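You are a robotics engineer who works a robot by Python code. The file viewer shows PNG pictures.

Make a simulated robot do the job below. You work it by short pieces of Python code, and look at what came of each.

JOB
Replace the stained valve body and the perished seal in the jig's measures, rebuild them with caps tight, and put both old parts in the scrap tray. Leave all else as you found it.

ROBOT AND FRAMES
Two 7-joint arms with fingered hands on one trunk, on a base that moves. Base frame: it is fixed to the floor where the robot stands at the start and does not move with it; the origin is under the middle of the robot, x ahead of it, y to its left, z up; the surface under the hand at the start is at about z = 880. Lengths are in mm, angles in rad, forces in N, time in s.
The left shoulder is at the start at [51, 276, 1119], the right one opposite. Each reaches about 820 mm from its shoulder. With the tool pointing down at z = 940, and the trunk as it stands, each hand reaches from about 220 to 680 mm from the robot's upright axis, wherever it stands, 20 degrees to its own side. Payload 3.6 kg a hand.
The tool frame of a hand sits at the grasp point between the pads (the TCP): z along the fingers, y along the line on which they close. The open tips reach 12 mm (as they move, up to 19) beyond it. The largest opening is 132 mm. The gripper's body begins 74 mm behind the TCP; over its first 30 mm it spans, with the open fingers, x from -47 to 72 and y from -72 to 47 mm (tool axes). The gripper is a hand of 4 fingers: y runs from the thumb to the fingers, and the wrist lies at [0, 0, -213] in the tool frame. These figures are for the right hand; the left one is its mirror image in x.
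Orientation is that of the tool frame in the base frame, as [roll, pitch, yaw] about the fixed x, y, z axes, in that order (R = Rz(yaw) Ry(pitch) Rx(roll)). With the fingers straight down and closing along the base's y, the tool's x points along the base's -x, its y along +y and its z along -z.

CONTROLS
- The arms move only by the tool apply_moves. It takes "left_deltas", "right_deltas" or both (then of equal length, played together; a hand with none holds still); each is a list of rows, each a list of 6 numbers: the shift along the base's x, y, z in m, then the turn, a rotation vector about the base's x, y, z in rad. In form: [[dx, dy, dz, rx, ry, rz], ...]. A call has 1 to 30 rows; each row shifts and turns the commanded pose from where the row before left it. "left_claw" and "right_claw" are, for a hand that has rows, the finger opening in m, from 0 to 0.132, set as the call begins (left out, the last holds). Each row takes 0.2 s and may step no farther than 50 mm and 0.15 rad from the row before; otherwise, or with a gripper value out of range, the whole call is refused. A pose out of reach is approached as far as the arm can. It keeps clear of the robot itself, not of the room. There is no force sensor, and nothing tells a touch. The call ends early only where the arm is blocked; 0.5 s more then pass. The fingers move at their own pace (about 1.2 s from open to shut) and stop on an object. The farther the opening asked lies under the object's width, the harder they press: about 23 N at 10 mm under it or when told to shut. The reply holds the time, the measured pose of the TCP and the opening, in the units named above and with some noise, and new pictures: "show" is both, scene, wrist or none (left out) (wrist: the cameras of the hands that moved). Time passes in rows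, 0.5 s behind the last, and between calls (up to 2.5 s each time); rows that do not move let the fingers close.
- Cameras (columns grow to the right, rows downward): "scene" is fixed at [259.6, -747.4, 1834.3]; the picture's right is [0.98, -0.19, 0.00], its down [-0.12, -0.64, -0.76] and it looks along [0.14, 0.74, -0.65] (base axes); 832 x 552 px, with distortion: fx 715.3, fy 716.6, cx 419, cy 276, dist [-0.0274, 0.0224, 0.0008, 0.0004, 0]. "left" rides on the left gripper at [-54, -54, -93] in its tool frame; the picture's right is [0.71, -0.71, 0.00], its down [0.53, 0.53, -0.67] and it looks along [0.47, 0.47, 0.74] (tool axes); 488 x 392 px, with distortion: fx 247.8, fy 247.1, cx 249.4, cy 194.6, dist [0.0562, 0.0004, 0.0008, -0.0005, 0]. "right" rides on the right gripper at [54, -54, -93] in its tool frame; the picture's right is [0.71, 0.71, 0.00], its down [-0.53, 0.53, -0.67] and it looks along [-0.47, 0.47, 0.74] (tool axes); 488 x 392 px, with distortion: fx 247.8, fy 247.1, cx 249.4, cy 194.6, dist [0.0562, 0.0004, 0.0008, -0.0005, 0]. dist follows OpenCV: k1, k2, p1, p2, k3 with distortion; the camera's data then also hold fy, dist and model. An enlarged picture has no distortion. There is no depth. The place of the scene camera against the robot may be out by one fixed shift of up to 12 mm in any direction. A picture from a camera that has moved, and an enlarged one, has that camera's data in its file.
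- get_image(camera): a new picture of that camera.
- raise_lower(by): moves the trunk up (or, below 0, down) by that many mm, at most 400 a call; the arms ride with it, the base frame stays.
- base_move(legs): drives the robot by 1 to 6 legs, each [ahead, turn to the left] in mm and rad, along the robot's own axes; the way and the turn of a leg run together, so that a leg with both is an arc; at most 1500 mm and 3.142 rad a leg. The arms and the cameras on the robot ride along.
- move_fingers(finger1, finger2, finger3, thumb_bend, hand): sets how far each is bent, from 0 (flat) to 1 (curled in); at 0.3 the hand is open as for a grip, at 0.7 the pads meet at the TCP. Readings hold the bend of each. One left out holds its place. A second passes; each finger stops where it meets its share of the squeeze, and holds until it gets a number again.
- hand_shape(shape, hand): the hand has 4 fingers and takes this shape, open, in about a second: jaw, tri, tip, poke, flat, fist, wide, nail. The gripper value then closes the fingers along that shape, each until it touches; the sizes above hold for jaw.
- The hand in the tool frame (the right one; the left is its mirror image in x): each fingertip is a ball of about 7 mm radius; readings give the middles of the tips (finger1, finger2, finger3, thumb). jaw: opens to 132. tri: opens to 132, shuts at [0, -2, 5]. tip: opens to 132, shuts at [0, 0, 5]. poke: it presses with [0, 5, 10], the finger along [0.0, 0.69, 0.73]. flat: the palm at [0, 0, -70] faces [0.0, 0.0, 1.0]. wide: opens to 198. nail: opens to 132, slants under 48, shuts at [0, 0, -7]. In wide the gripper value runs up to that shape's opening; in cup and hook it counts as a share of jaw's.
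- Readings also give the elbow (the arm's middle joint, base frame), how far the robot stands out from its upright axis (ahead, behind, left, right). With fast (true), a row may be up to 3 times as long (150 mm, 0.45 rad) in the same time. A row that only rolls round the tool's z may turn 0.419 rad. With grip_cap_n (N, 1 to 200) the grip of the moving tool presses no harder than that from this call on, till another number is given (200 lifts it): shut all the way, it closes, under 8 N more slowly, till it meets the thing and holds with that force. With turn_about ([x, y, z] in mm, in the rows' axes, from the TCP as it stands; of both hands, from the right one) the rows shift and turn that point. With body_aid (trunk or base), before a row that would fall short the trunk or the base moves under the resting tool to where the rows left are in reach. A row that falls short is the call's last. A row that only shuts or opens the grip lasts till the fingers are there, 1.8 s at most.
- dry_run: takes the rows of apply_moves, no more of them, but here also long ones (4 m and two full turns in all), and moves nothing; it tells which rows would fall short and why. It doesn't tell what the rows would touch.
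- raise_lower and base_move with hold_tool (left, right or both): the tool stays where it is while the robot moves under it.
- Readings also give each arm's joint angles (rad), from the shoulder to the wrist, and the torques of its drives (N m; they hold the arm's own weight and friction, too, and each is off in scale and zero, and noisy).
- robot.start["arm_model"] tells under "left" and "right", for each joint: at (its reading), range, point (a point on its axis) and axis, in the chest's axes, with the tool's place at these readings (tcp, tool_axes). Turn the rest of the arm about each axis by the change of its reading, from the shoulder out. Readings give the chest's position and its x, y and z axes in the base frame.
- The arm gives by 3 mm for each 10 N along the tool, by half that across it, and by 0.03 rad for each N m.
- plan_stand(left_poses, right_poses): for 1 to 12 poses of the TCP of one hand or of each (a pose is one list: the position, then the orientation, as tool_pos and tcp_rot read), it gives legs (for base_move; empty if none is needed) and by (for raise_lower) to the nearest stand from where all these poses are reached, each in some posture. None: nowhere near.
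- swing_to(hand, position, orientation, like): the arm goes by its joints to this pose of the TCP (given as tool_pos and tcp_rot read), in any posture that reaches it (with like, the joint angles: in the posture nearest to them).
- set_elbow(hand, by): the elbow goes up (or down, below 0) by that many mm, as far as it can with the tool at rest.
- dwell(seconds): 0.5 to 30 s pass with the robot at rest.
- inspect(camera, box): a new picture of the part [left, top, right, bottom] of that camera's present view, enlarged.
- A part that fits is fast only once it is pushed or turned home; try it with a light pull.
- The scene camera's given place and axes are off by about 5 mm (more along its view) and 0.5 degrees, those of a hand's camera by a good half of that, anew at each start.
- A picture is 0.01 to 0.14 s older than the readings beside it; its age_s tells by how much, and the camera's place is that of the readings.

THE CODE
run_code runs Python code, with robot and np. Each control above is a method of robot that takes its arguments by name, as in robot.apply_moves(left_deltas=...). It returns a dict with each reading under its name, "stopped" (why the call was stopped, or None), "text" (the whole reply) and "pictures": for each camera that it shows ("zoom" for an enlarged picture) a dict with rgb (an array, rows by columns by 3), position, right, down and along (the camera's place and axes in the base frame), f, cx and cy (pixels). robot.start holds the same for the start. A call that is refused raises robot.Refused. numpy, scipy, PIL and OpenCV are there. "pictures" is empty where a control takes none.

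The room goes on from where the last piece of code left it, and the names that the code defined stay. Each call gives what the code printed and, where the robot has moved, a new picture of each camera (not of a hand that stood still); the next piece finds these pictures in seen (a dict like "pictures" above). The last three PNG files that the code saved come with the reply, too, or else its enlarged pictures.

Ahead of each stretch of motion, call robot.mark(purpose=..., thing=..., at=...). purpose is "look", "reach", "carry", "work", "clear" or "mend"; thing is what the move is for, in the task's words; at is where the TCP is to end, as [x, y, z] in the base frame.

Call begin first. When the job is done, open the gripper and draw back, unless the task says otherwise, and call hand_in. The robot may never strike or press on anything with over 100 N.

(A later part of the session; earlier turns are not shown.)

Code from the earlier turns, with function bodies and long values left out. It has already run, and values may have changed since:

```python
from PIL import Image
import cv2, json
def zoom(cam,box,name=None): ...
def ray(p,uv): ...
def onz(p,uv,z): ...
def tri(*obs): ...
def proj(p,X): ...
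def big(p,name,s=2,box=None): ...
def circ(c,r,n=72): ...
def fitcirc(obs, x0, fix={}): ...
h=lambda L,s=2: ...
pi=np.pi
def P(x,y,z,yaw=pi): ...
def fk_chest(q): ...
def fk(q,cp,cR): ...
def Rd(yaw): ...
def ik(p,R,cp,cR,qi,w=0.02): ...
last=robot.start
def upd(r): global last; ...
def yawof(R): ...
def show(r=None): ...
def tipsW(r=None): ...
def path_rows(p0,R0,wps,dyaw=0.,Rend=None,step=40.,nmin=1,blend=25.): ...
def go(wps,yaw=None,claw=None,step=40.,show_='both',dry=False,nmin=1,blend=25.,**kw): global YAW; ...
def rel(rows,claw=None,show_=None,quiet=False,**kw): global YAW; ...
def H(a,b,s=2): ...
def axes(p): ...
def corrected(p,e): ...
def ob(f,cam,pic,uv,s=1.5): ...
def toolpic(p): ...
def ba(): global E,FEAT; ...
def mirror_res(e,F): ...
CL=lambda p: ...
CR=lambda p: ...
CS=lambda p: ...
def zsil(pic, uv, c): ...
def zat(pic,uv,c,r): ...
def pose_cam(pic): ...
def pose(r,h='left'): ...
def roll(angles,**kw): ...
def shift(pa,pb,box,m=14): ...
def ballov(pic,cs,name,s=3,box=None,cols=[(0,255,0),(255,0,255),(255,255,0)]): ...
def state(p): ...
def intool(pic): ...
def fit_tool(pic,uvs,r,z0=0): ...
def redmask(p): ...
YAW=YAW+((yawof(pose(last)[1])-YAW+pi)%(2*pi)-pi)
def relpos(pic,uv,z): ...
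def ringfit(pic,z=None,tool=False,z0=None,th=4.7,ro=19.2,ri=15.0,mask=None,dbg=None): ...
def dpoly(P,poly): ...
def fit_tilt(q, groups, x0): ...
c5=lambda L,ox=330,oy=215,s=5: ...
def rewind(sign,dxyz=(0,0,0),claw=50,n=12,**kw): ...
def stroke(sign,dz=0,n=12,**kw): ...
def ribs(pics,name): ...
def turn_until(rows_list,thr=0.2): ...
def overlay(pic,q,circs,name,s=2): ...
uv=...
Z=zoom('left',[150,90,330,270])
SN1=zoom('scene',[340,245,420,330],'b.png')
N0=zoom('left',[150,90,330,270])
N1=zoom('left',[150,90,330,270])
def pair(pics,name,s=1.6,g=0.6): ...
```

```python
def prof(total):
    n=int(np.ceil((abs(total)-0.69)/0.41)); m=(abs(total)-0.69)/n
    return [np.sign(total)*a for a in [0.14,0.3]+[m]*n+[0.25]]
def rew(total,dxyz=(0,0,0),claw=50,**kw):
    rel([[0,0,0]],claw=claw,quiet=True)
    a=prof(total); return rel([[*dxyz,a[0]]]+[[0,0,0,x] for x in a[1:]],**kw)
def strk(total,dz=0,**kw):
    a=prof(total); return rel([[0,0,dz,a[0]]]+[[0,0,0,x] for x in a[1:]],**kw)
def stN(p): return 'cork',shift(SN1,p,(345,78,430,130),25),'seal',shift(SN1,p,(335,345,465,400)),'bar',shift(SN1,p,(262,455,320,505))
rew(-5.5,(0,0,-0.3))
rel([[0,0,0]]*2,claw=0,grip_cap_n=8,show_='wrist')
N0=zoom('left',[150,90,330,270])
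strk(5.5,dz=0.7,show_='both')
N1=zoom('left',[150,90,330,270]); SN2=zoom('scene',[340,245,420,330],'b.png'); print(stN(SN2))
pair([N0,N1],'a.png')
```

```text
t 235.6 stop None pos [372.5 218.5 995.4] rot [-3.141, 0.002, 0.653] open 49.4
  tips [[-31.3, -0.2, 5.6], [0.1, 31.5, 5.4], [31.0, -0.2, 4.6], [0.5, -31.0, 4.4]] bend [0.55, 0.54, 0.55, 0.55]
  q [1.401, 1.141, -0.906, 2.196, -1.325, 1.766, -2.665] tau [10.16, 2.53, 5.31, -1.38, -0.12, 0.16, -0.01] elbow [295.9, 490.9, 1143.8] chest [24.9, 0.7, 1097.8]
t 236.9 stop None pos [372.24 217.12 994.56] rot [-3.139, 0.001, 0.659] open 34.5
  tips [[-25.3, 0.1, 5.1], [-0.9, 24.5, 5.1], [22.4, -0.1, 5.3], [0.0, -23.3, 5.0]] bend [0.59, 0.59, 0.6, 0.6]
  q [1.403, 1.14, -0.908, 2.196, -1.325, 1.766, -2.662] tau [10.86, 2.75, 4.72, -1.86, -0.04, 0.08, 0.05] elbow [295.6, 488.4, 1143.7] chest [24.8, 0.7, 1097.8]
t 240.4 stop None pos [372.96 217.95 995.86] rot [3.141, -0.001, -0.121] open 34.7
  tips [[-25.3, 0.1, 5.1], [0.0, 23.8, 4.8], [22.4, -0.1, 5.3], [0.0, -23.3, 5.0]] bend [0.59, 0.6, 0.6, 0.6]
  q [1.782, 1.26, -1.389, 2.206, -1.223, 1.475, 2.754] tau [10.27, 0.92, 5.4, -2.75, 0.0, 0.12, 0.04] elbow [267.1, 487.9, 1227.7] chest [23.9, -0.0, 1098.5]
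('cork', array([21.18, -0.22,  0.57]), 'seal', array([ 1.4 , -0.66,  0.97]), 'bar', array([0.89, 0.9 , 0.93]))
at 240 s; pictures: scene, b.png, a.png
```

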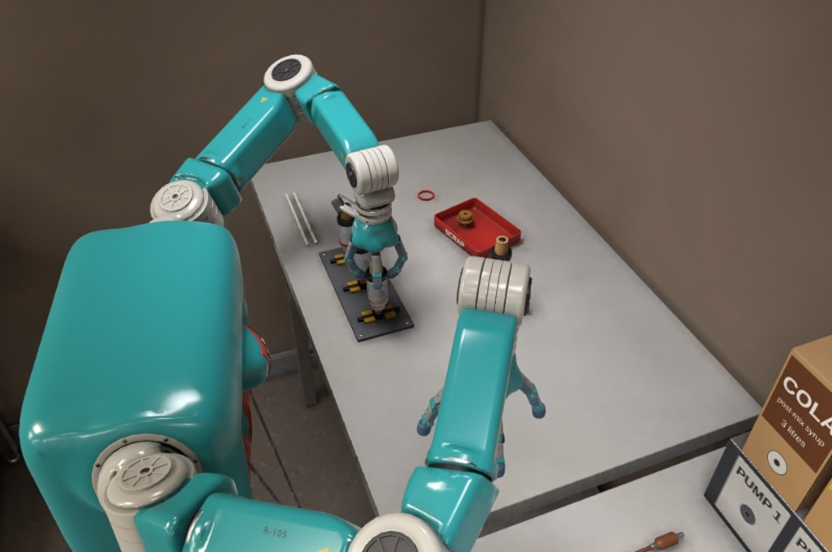

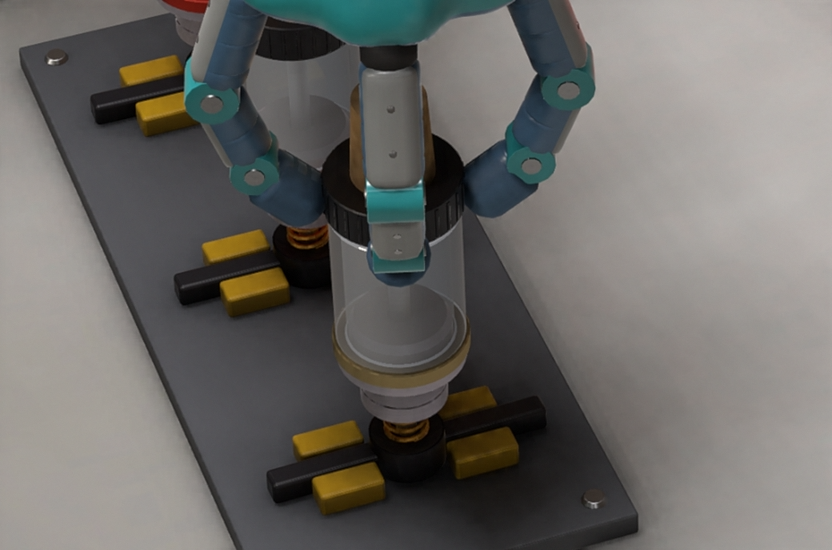

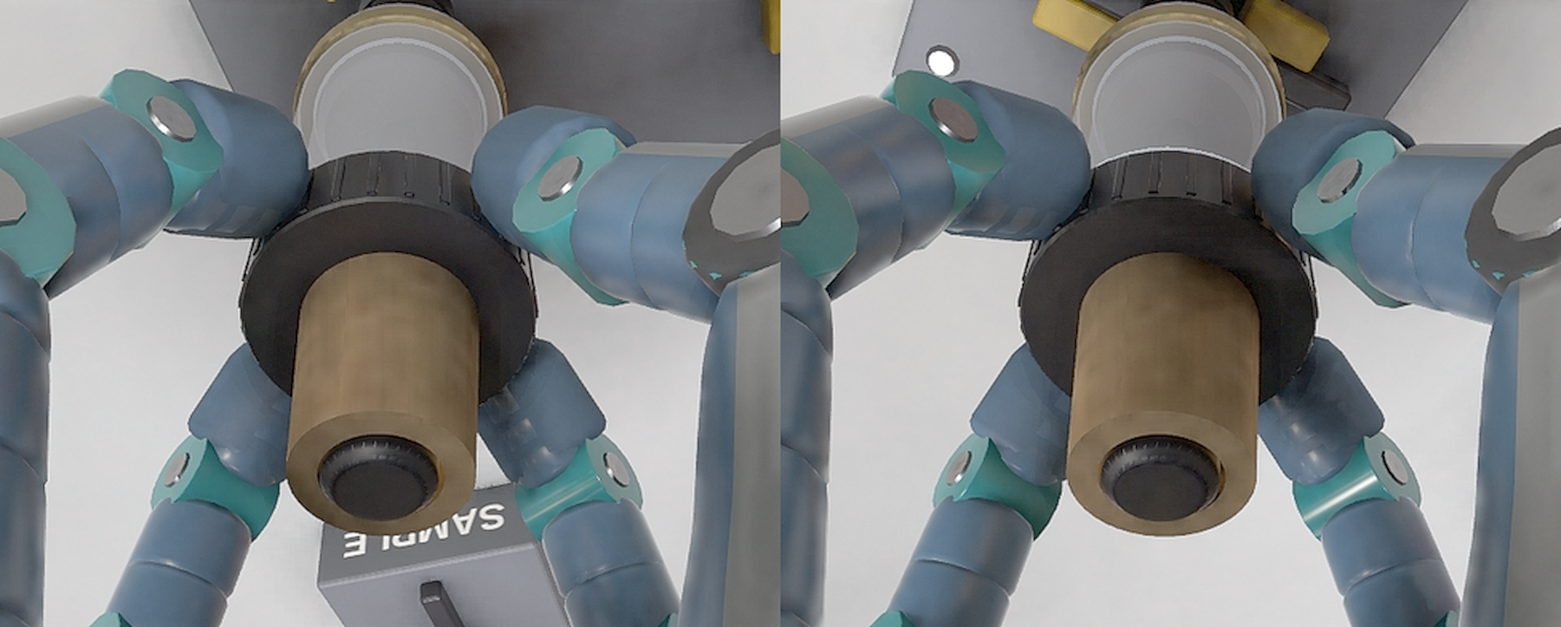

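```python
rew(-5.58,(-1.0,0,0.3))
rel([[0,0,0]]*2,claw=0,grip_cap_n=8,quiet=True)
strk(5.46,dz=0.7)
SN2=zoom('scene',[340,245,420,330]); print(stN(SN2))
rew(-5.46,(0,0,0.3))
rel([[0,0,0]]*2,claw=0,grip_cap_n=8,show_='wrist')
N0=zoom('left',[150,90,330,270])
strk(5.46,dz=0.7,show_='both')
N1=zoom('left',[150,90,330,270]); SN2=zoom('scene',[340,245,420,330],'b.png'); print(stN(SN2))
pair([N0,N1],'a.png')
```

```text
t 245.0 stop None pos [371.5 218.5 996. ] rot [3.141, 0.004, 0.582] open 49.2
  tips [[-30.5, 0.3, 5.5], [-0.4, 30.9, 5.7], [31.1, 0.7, 5.1], [0.0, -32.3, 4.5]] bend [0.55, 0.55, 0.55, 0.55]
  q [1.395, 1.14, -0.902, 2.197, -1.325, 1.766, -2.737] tau [10.97, 2.99, 5.02, -1.42, -0.12, 0.11, -0.04] elbow [293.7, 488.1, 1149.2] chest [24.6, -0.6, 1099.7]
t 249.7 stop None pos [371.1 219.  996.5] rot [-3.14, 0.001, -0.239] open 33.7
  tips [[-22.4, -0.3, 4.9], [0.1, 23.2, 6.0], [23.9, 0.2, 4.7], [0.3, -22.7, 5.5]] bend [0.6, 0.6, 0.6, 0.6]
  q [1.759, 1.26, -1.358, 2.21, -1.225, 1.494, 2.644] tau [9.45, 2.21, 4.39, -1.73, -0.04, 0.14, -0.01] elbow [271.5, 489.7, 1223.7] chest [24.7, -0.9, 1097.8]
('cork', array([17.24, -3.76,  0.65]), 'seal', array([ 0.68, -1.32,  0.9 ]), 'bar', array([0.63, 0.86, 0.94]))
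t 254.5 stop None pos [371.5 217.4 998. ] rot [-3.141, 0.003, 0.579] open 49.4
  tips [[-31.6, 0.3, 4.6], [0.2, 31.8, 4.7], [31.6, -0.1, 4.4], [-0.3, -31.8, 5.9]] bend [0.55, 0.55, 0.55, 0.55]
  q [1.386, 1.133, -0.883, 2.194, -1.326, 1.782, -2.74] tau [10.17, 3.58, 4.89, -1.83, -0.11, 0.09, -0.05] elbow [294.9, 488.2, 1145.5] chest [24.9, -0.1, 1099.5]
t 255.7 stop None pos [370.86 217.41 997.39] rot [-3.141, 0.003, 0.581] open 33.4
  tips [[-22.5, 0.5, 5.4], [0.4, 25.5, 5.1], [24.0, 0.5, 4.5], [0.0, -22.4, 5.3]] bend [0.6, 0.59, 0.6, 0.61]
  q [1.386, 1.133, -0.883, 2.196, -1.326, 1.78, -2.737] tau [10.33, 3.16, 5.13, -1.72, -0.19, 0.01, 0.0] elbow [294.9, 488.2, 1145.5] chest [24.9, -0.1, 1099.5]
t 259.1 stop None pos [371.29 217.51 998.26] rot [3.141, -0.001, -0.242] open 34.7
  tips [[-22.5, 0.5, 5.4], [0.4, 25.5, 5.1], [24.0, 0.5, 4.5], [0.0, -22.4, 5.3]] bend [0.6, 0.59, 0.6, 0.6]
  q [1.768, 1.26, -1.367, 2.206, -1.222, 1.489, 2.637] tau [10.04, 1.09, 5.11, -2.53, -0.03, -0.01, 0.06] elbow [267.5, 487.6, 1224.5] chest [24.9, -0.1, 1099.1]
('cork', array([19.33, -2.26,  0.65]), 'seal', array([0.52, 0.9 , 0.96]), 'bar', array([0.45, 1.15, 0.95]))
at 259 s; pictures: scene, left, b.png, a.png
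```

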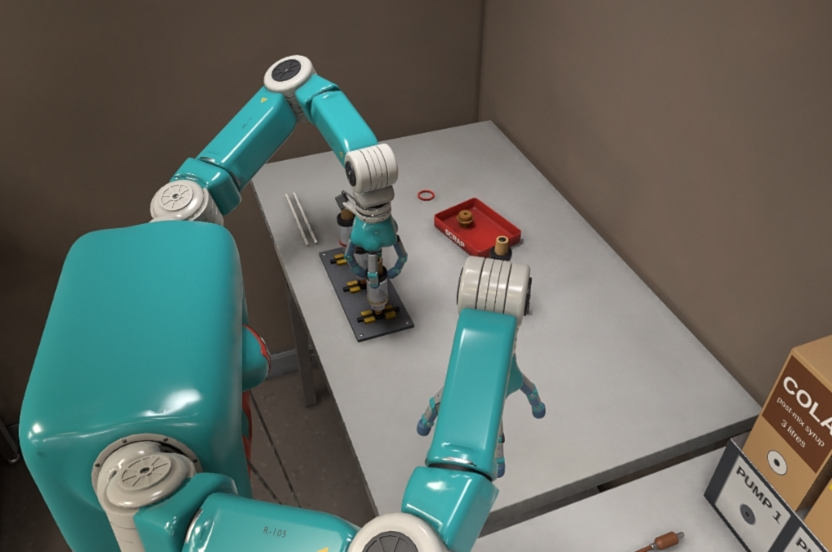

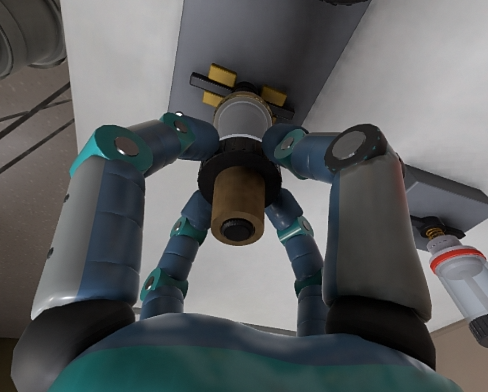

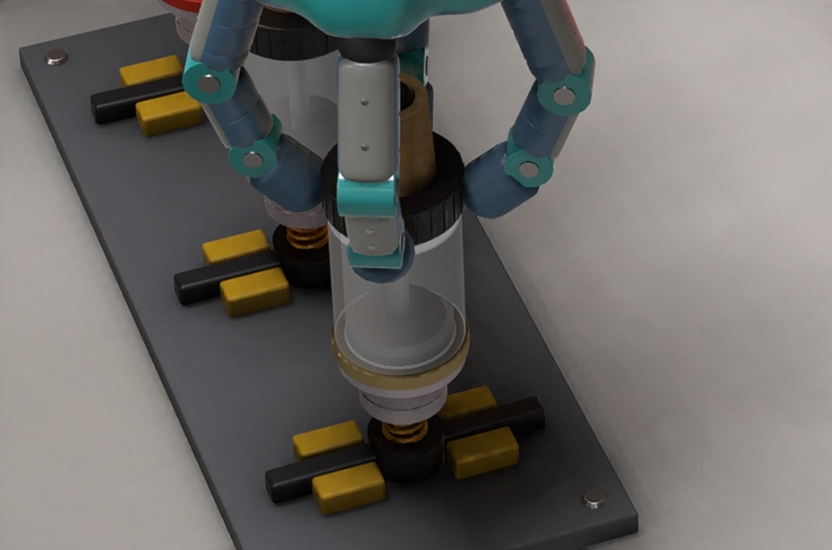

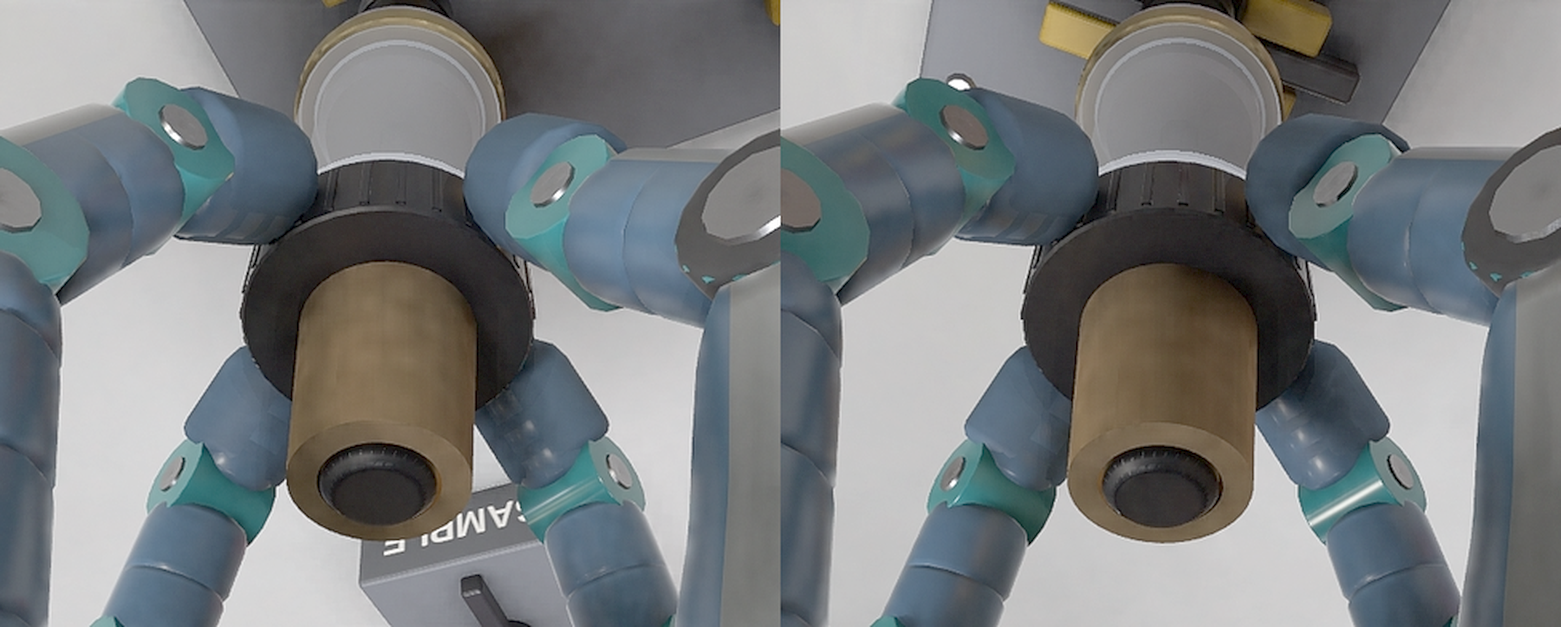

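```python
rew(-5.46,(0,0.3,0.0))
rel([[0,0,0]]*2,claw=0,grip_cap_n=8,show_='wrist')
N0=zoom('left',[150,90,330,270])
a=prof(4.3)
rel([[0,0,0.5,a[0]]]+[[0,0,0,x] for x in a[1:-2]]+[[0,0,1.6,a[-2]*0.3],[0,0,1.6,0.12]],show_='both')
print(YAW)
N1=zoom('left',[150,90,330,270]); SN2=zoom('scene',[340,245,420,330],'b.png'); print(stN(SN2))
pair([N0,N1],'a.png')
```

```text
t 263.7 stop None pos [371.1 218.4 998.5] rot [3.14, 0.001, 0.573] open 50.1
  tips [[-31.9, 0.1, 5.3], [0.4, 32.4, 5.1], [32.1, -0.1, 5.3], [0.3, -31.6, 5.2]] bend [0.55, 0.55, 0.55, 0.55]
  q [1.407, 1.145, -0.895, 2.196, -1.312, 1.772, -2.745] tau [10.07, 2.84, 5.2, -1.83, -0.07, 0.13, -0.06] elbow [291.1, 491.5, 1146.4] chest [23.4, 0.2, 1096.7]
t 265.0 stop None pos [370.74 217.96 997.84] rot [3.14, 0.002, 0.574] open 32.8
  tips [[-24.2, 0.5, 5.5], [0.2, 24.9, 5.9], [24.2, -0.5, 5.1], [0.9, -22.8, 5.7]] bend [0.6, 0.59, 0.59, 0.6]
  q [1.407, 1.145, -0.897, 2.196, -1.312, 1.772, -2.742] tau [10.05, 3.3, 4.97, -1.73, -0.2, 0.07, -0.02] elbow [293.4, 490.4, 1146.4] chest [23.4, 0.2, 1096.7]
t 267.9 stop None pos [ 371.2   217.9  1002.12] rot [3.139, 0.0, -1.812] open 33.2
  tips [[-23.2, 0.0, 4.5], [0.6, 24.1, 4.9], [24.2, -0.5, 5.1], [0.9, -22.8, 5.7]] bend [0.6, 0.59, 0.6, 0.61]
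  q [1.651, 1.237, -1.208, 2.199, -1.244, 1.581, 1.096] tau [9.16, 2.51, 5.48, -1.74, -0.13, 0.05, 0.0] elbow [276.3, 492.7, 1205.7] chest [24.3, 0.4, 1099.7]
4.469222222222222
('cork', array([ 20.33, -16.62,   0.64]), 'seal', array([-0.74, -1.29,  0.94]), 'bar', array([0.11, 0.84, 0.97]))
at 268 s; pictures: scene, left, b.png, a.png
```

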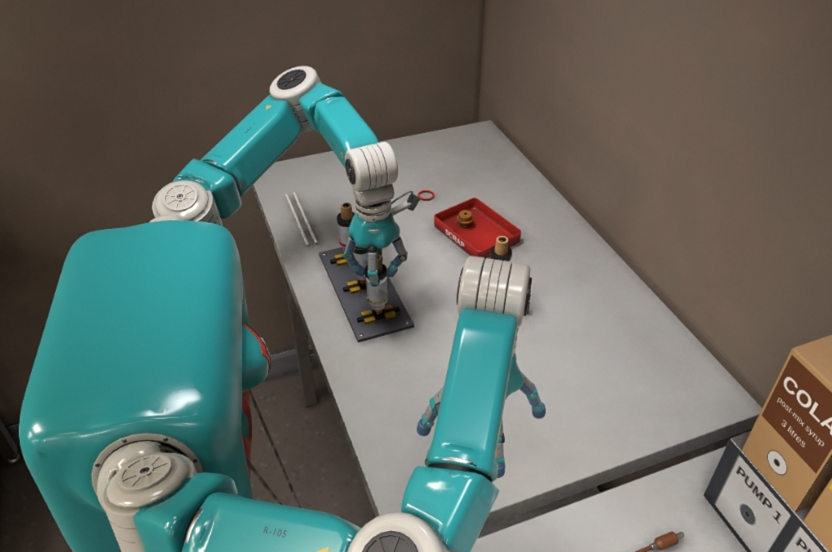

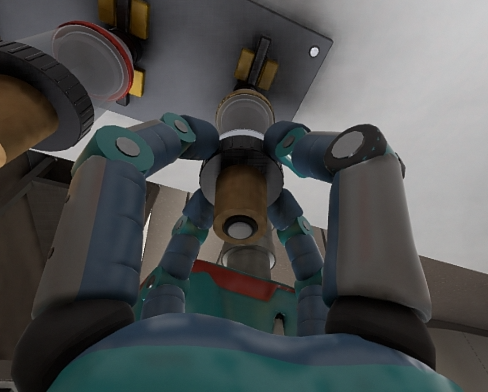

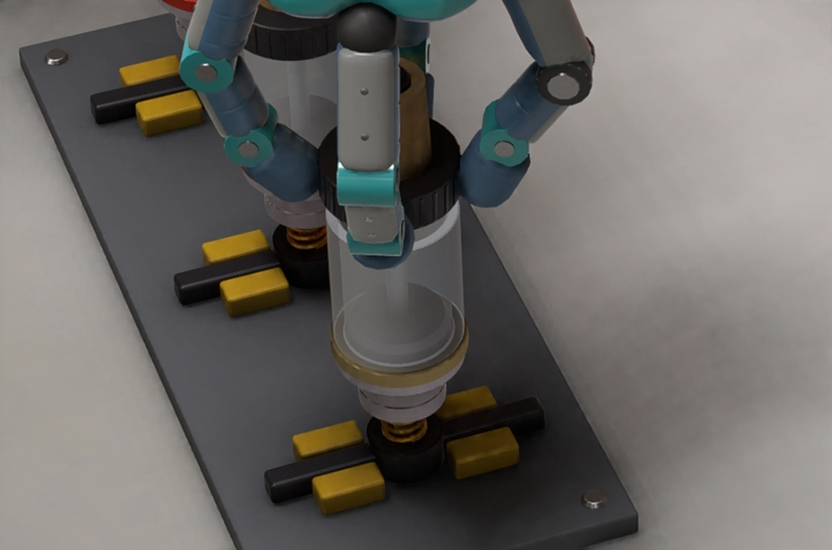

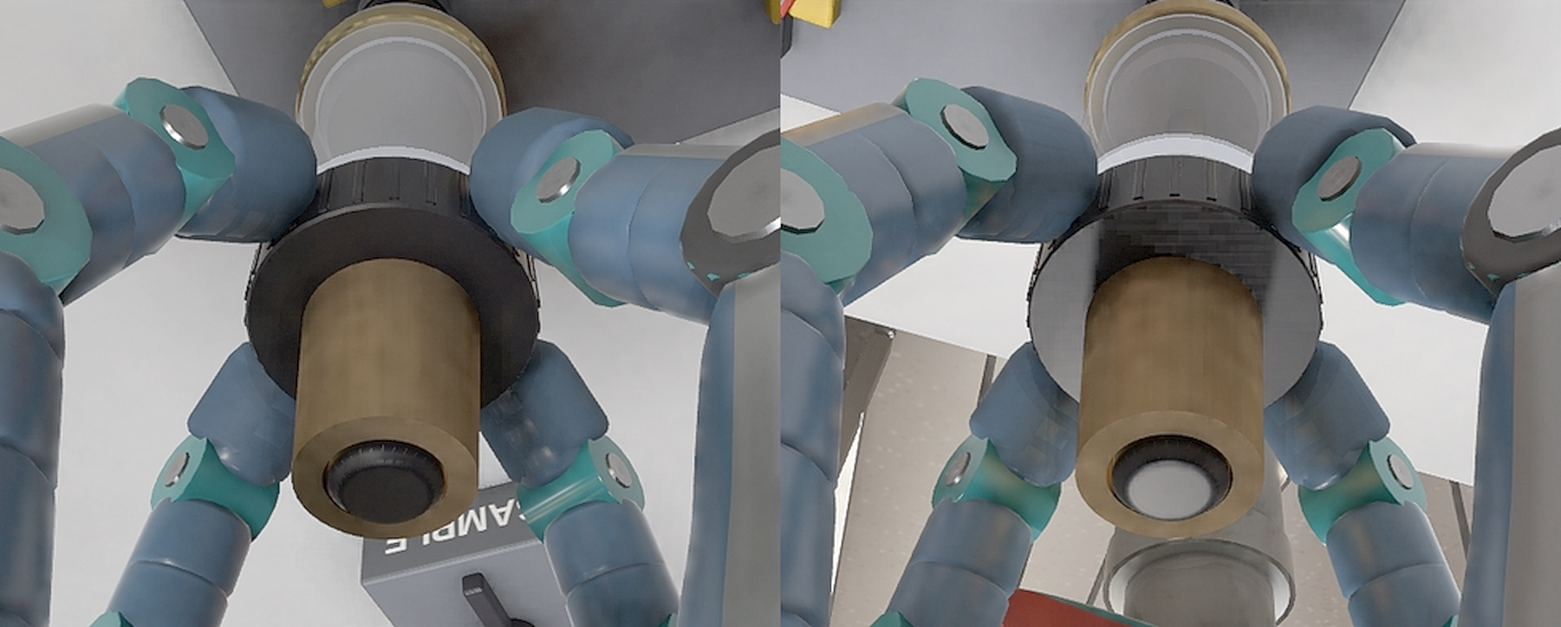

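```python
robot.mark(purpose='carry',thing='cap of the near measure, to the table',at=[476,325,892.5])
rel([[0,0,3],[0,0,6],[0,0,10]],show_='both')
SN2=zoom('scene',[340,245,420,330],'b.png'); print(stN(SN2))
Z=zoom('left',[150,90,330,270]); big(Z,'a.png',2)
```

```text
t 269.0 stop None pos [ 370.76  218.22 1020.58] rot [3.14, 0.0, -1.812] open 33.3
  tips [[-23.2, 0.0, 4.5], [0.8, 24.6, 5.0], [24.2, -0.5, 5.1], [0.9, -22.8, 5.7]] bend [0.6, 0.59, 0.6, 0.61]
  q [1.682, 1.243, -1.183, 2.178, -1.199, 1.618, 1.084] tau [10.42, 2.67, 5.8, -2.07, -0.07, 0.12, -0.05] elbow [273.0, 491.8, 1210.8] chest [24.3, 0.4, 1099.7]
('cork', array([ 25.  , -25.  ,   0.61]), 'seal', array([-0.61, -0.07,  0.93]), 'bar', array([0.01, 0.89, 0.97]))
at 269 s; pictures: scene, left, b.png, a.png
```

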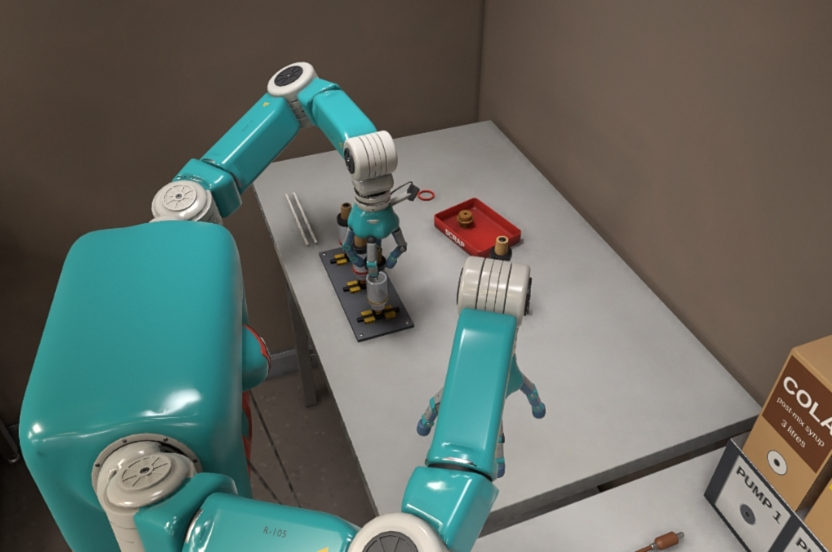

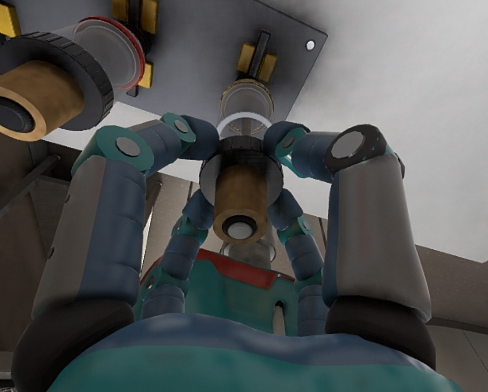

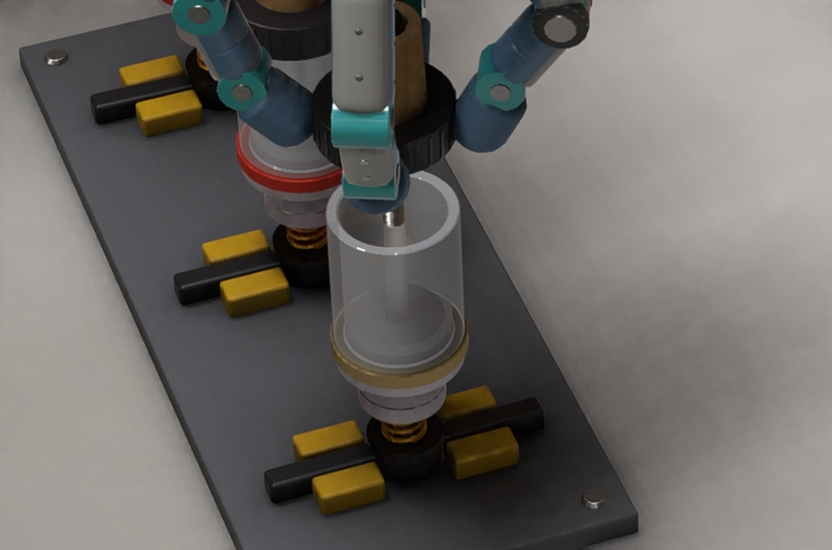

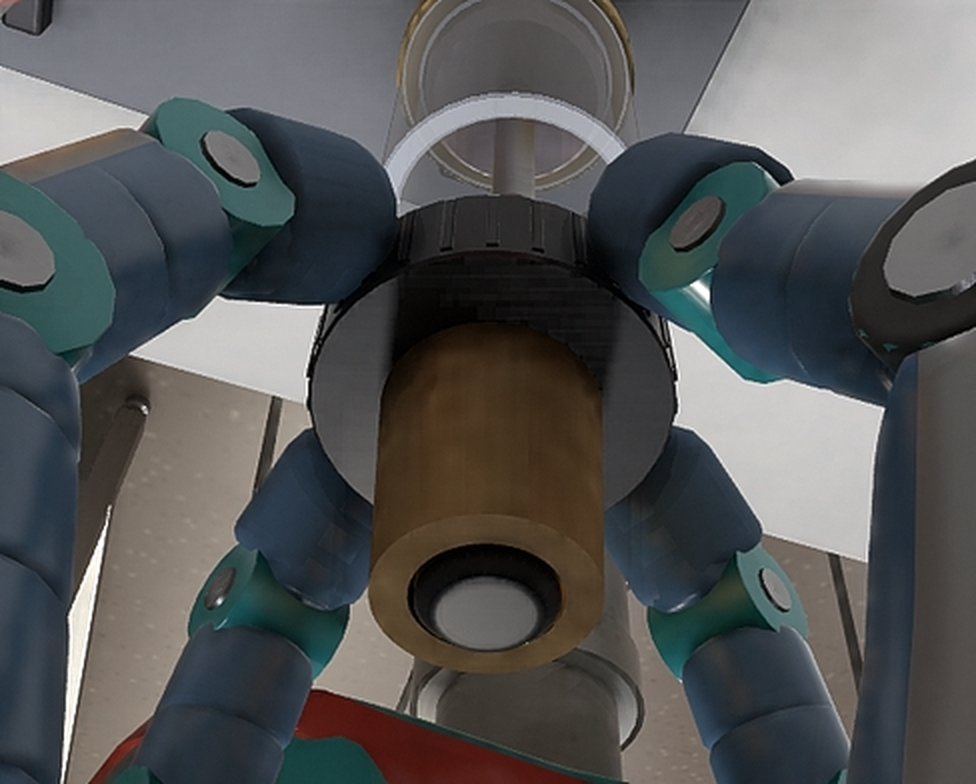

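```python
uv=h([(492,251),(420,262),(355,298),(313,360),(307,400),(320,452),(345,487),(570,264),(630,300),(672,365),(677,410),(660,460),(630,495)])
print(fit_tool(Z,uv,19.3,0))
go([[372,219,1042],[476,325,1042],[476,325,905]],yaw=4.3,blend=40,show_=None)
go([[476,325,892.6]],step=6)
Z=zoom('left',[150,90,330,270]); big(Z,'a.png',2)
u=proj(CS(last['pictures']['scene']),[476,325,900])[0]; print(u)
zoom('scene',[int(u[0])-40,int(u[1])-50,int(u[0])+40,int(u[1])+25],'b.png');
```

```text
(array([-0.2 ,  0.3 , -2.54, 19.3 ]), 0.17)
t 271.1 stop None pos [477.2 325.5 904.7] rot [-3.138, -0.001, -1.978] open 33.9
  tips [[-23.2, 0.0, 4.5], [-1.1, 23.6, 4.6], [24.4, 0.2, 4.1], [-0.2, -22.4, 5.2]] bend [0.6, 0.59, 0.6, 0.6]
  q [1.388, 1.29, -1.3, 1.827, -1.471, 1.452, 0.426] tau [10.87, 4.25, 6.19, -0.89, -0.18, -0.09, 0.02] elbow [260.4, 518.4, 1151.2] chest [24.3, 0.4, 1099.6]
t 272.0 stop None pos [474.48 324.59 893.23] rot [3.14, 0.004, -1.99] open 34.2
  tips [[-23.2, 0.0, 4.5], [-1.1, 23.6, 4.6], [24.4, 0.2, 4.1], [-0.2, -22.4, 5.2]] bend [0.6, 0.59, 0.6, 0.6]
  q [1.368, 1.279, -1.309, 1.834, -1.494, 1.435, 0.428] tau [10.78, 3.76, 5.36, -0.99, -0.2, -0.09, 0.06] elbow [263.4, 522.9, 1146.3] chest [24.2, 0.4, 1099.6]
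[422.9 268. ]
at 272 s; pictures: scene, left, a.png, b.png
```

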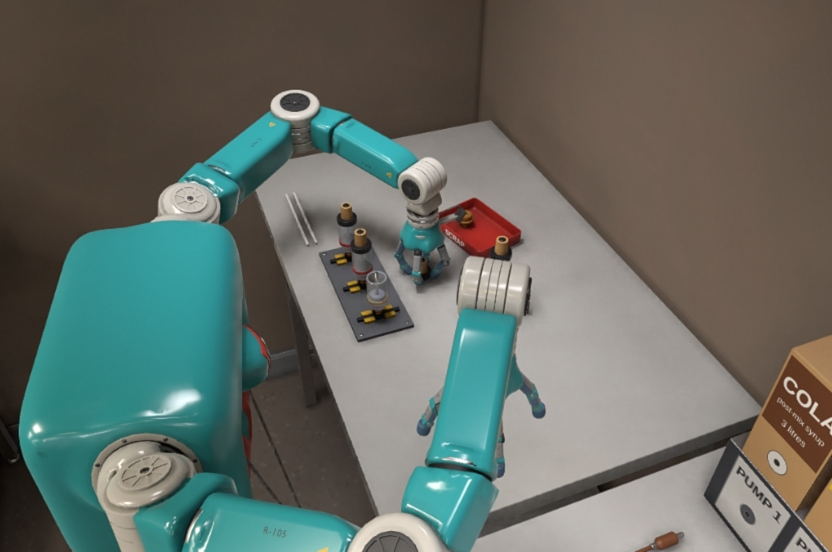

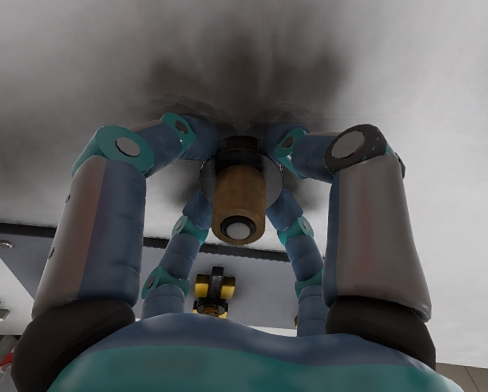

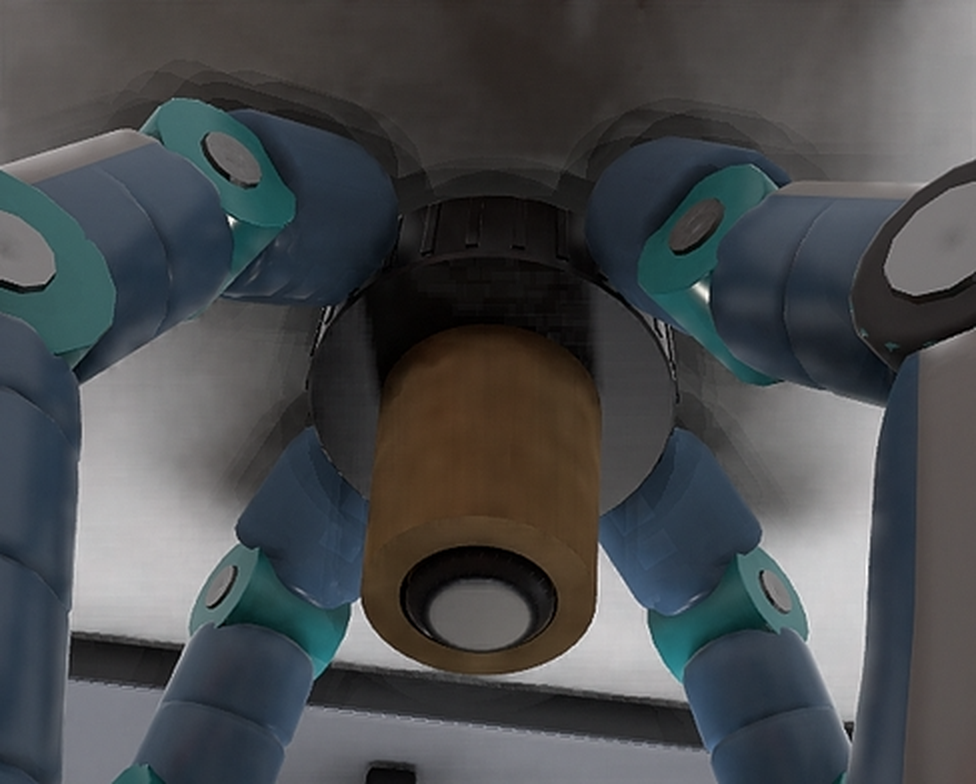

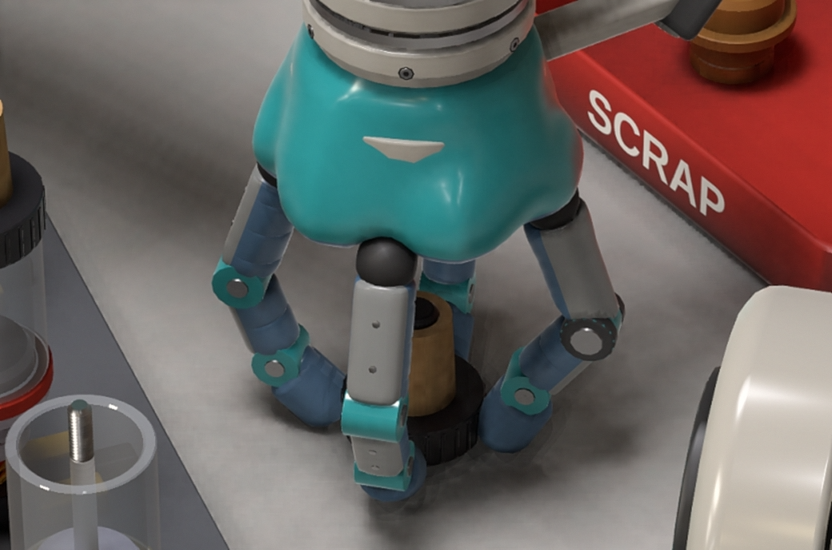

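```python
robot.mark(purpose='clear',thing='cap of the near measure',at=[475,325,940])
rel([[0,0,0]],claw=50,quiet=True)
robot.mark(purpose='reach',thing='chamber of the near measure',at=[371,218,972])
go([[475,324.8,1040],[371,218,1040],[371,218,1012]],yaw=4.107,blend=40)
Z=zoom('left',[170,60,320,200]); big(Z,'a.png',2)
zoom('scene',[340,235,460,330],'b.png');
```

```text
t 275.8 stop None pos [ 370.48  217.5  1009.61] rot [3.141, -0.006, -2.177] open 50.8
  tips [[-32.0, 0.0, 4.6], [-0.5, 32.1, 6.0], [32.2, -0.8, 6.0], [0.2, -32.4, 4.2]] bend [0.55, 0.55, 0.55, 0.54]
  q [1.648, 1.236, -1.168, 2.187, -1.22, 1.607, 0.726] tau [9.25, 3.46, 5.19, -2.1, -0.09, -0.06, 0.0] elbow [276.2, 489.8, 1203.7] chest [25.4, -0.6, 1097.3]
at 276 s; pictures: scene, left, a.png, b.png
```

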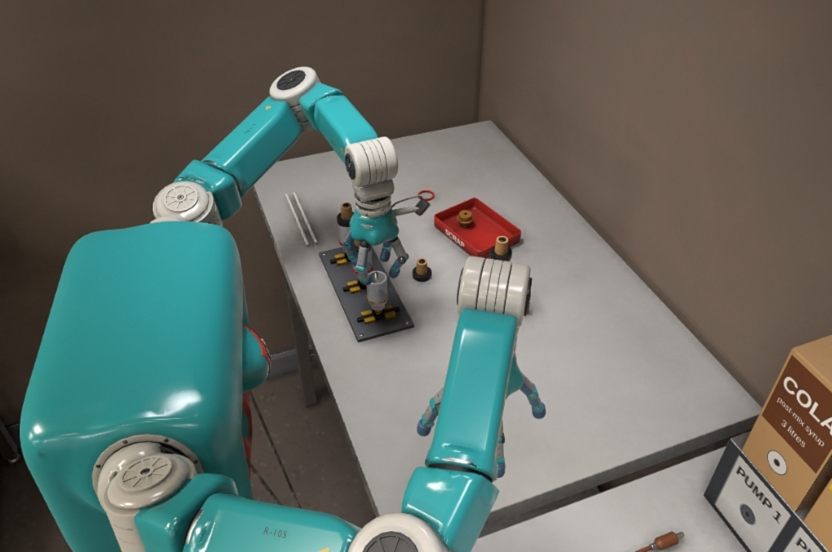

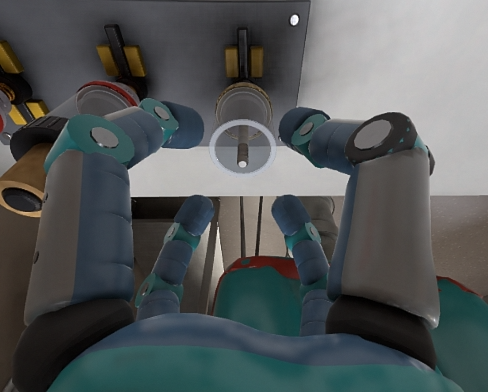

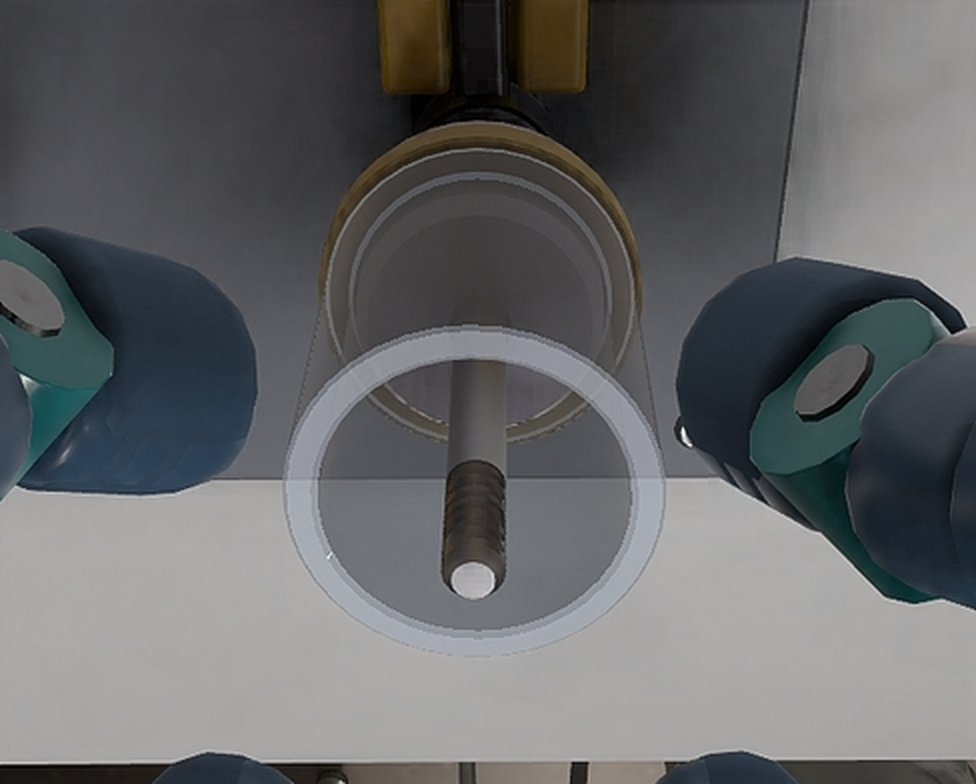

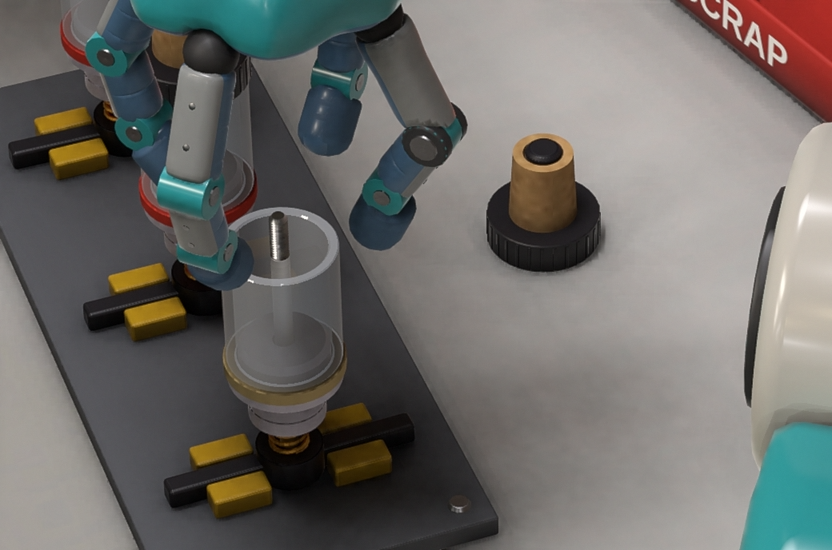

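```python
uv=h([(478,323),(400,336),(330,382),(291,445),(285,495),(305,565),(360,625),(420,650),(480,657),(550,643),(615,600),(655,540),(665,485),(650,420),(610,370),(550,335)])
c,e=fitcirc([(CL(Z),uv)],[371,218,984,18.4],{3:18.4}); print(c,e,fitcirc([(CL(Z),uv)],[371,218,984,18.4],{2:984}))
print(fit_tool(Z,uv,18.4,25))
print('stem',onz(CL(Z),H(474,580),996.7))
cN2=c[:2].copy()
go([[cN2[0],cN2[1],972]],step=16,show_='wrist')
Z=zoom('left',[150,90,330,270]); big(Z,'a.png',2)
```

```text
[371.14 217.37 982.86  18.4 ] 0.22 (array([371.84, 217.47, 984.  ,  18.22]), 0.22)
(array([-0.08,  0.28, 27.1 , 18.4 ]), 0.23)
stem [372.04 217.37 996.7 ]
t 276.9 stop None pos [371.14 217.22 972.51] rot [-3.139, 0.001, -2.178] open 50.8
  tips [[-32.0, 0.0, 4.6], [-0.5, 32.1, 6.0], [32.2, -0.8, 6.0], [0.2, -32.4, 4.2]] bend [0.55, 0.55, 0.55, 0.54]
  q [1.592, 1.223, -1.23, 2.232, -1.321, 1.538, 0.75] tau [10.06, 2.62, 5.19, -1.48, -0.19, 0.02, 0.02] elbow [281.0, 493.6, 1188.0] chest [23.0, 0.1, 1097.5]
at 277 s; pictures: scene, left, a.png
```

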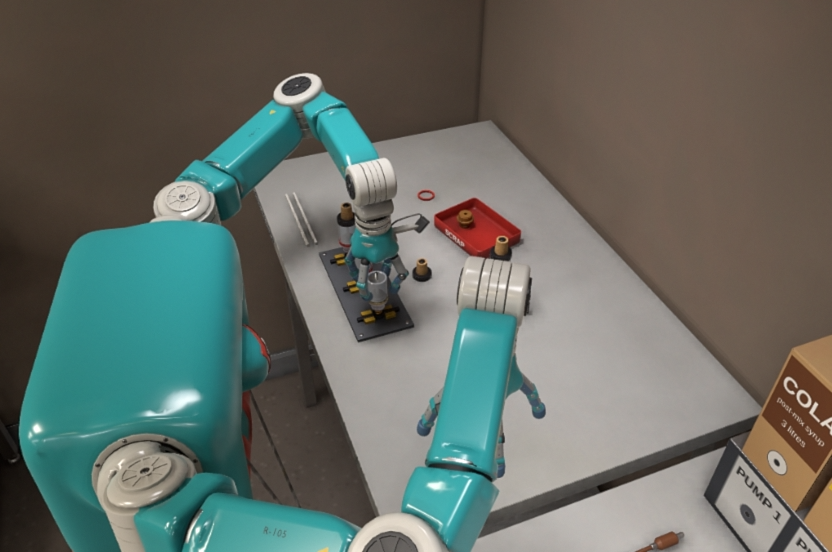

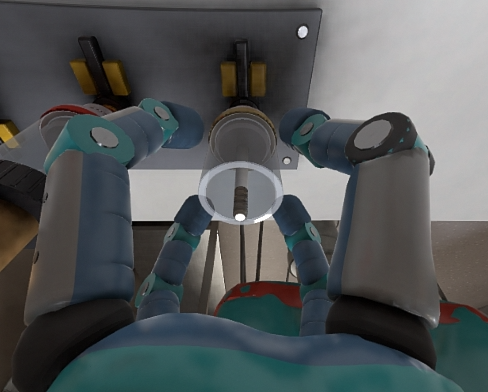

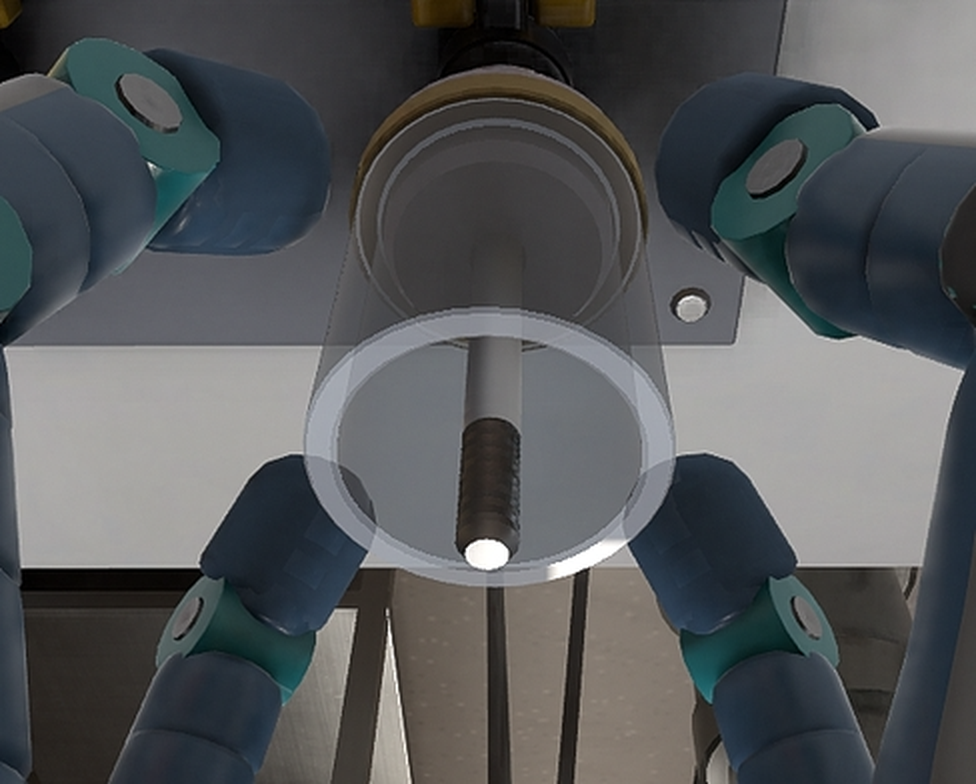

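```python
rel([[0,0,0]]*3,claw=0,grip_cap_n=6,show_='wrist')
robot.mark(purpose='carry',thing='chamber of the near measure, to the table',at=[490,135,913])
rel([[0,0,2],[0,0,4],[0,0,6],[0,0,8]],show_='both')
Z=zoom('left',[150,90,330,270]); big(Z,'a.png',2)
SN2=zoom('scene',[340,245,420,330],'b.png'); print(stN(SN2))
```

```text
t 278.5 stop None pos [371.04 217.43 972.65] rot [-3.139, 0.001, -2.178] open 33.6
  tips [[-24.0, 0.2, 5.5], [-0.7, 22.8, 4.8], [22.1, -0.5, 5.0], [0.8, -23.0, 5.2]] bend [0.6, 0.61, 0.61, 0.59]
  q [1.592, 1.223, -1.23, 2.234, -1.321, 1.538, 0.75] tau [9.93, 2.39, 5.06, -2.12, -0.16, 0.01, -0.07] elbow [281.0, 493.6, 1188.0] chest [23.0, 0.1, 1097.4]
t 279.7 stop None pos [371.52 218.31 993.62] rot [-3.139, 0.001, -2.176] open 33.6
  tips [[-24.0, 0.2, 5.5], [-0.7, 22.8, 4.8], [22.1, -0.5, 5.0], [0.8, -23.0, 5.2]] bend [0.6, 0.61, 0.61, 0.59]
  q [1.625, 1.234, -1.203, 2.211, -1.271, 1.573, 0.737] tau [10.48, 2.5, 5.15, -2.15, -0.15, 0.11, -0.04] elbow [277.1, 494.5, 1199.8] chest [23.0, 0.1, 1097.5]
('cork', array([ -0.88, -21.32,   0.34]), 'seal', array([ 0.92, -0.73,  0.55]), 'bar', array([0.14, 0.58, 0.96]))
at 280 s; pictures: scene, left, a.png, b.png
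```

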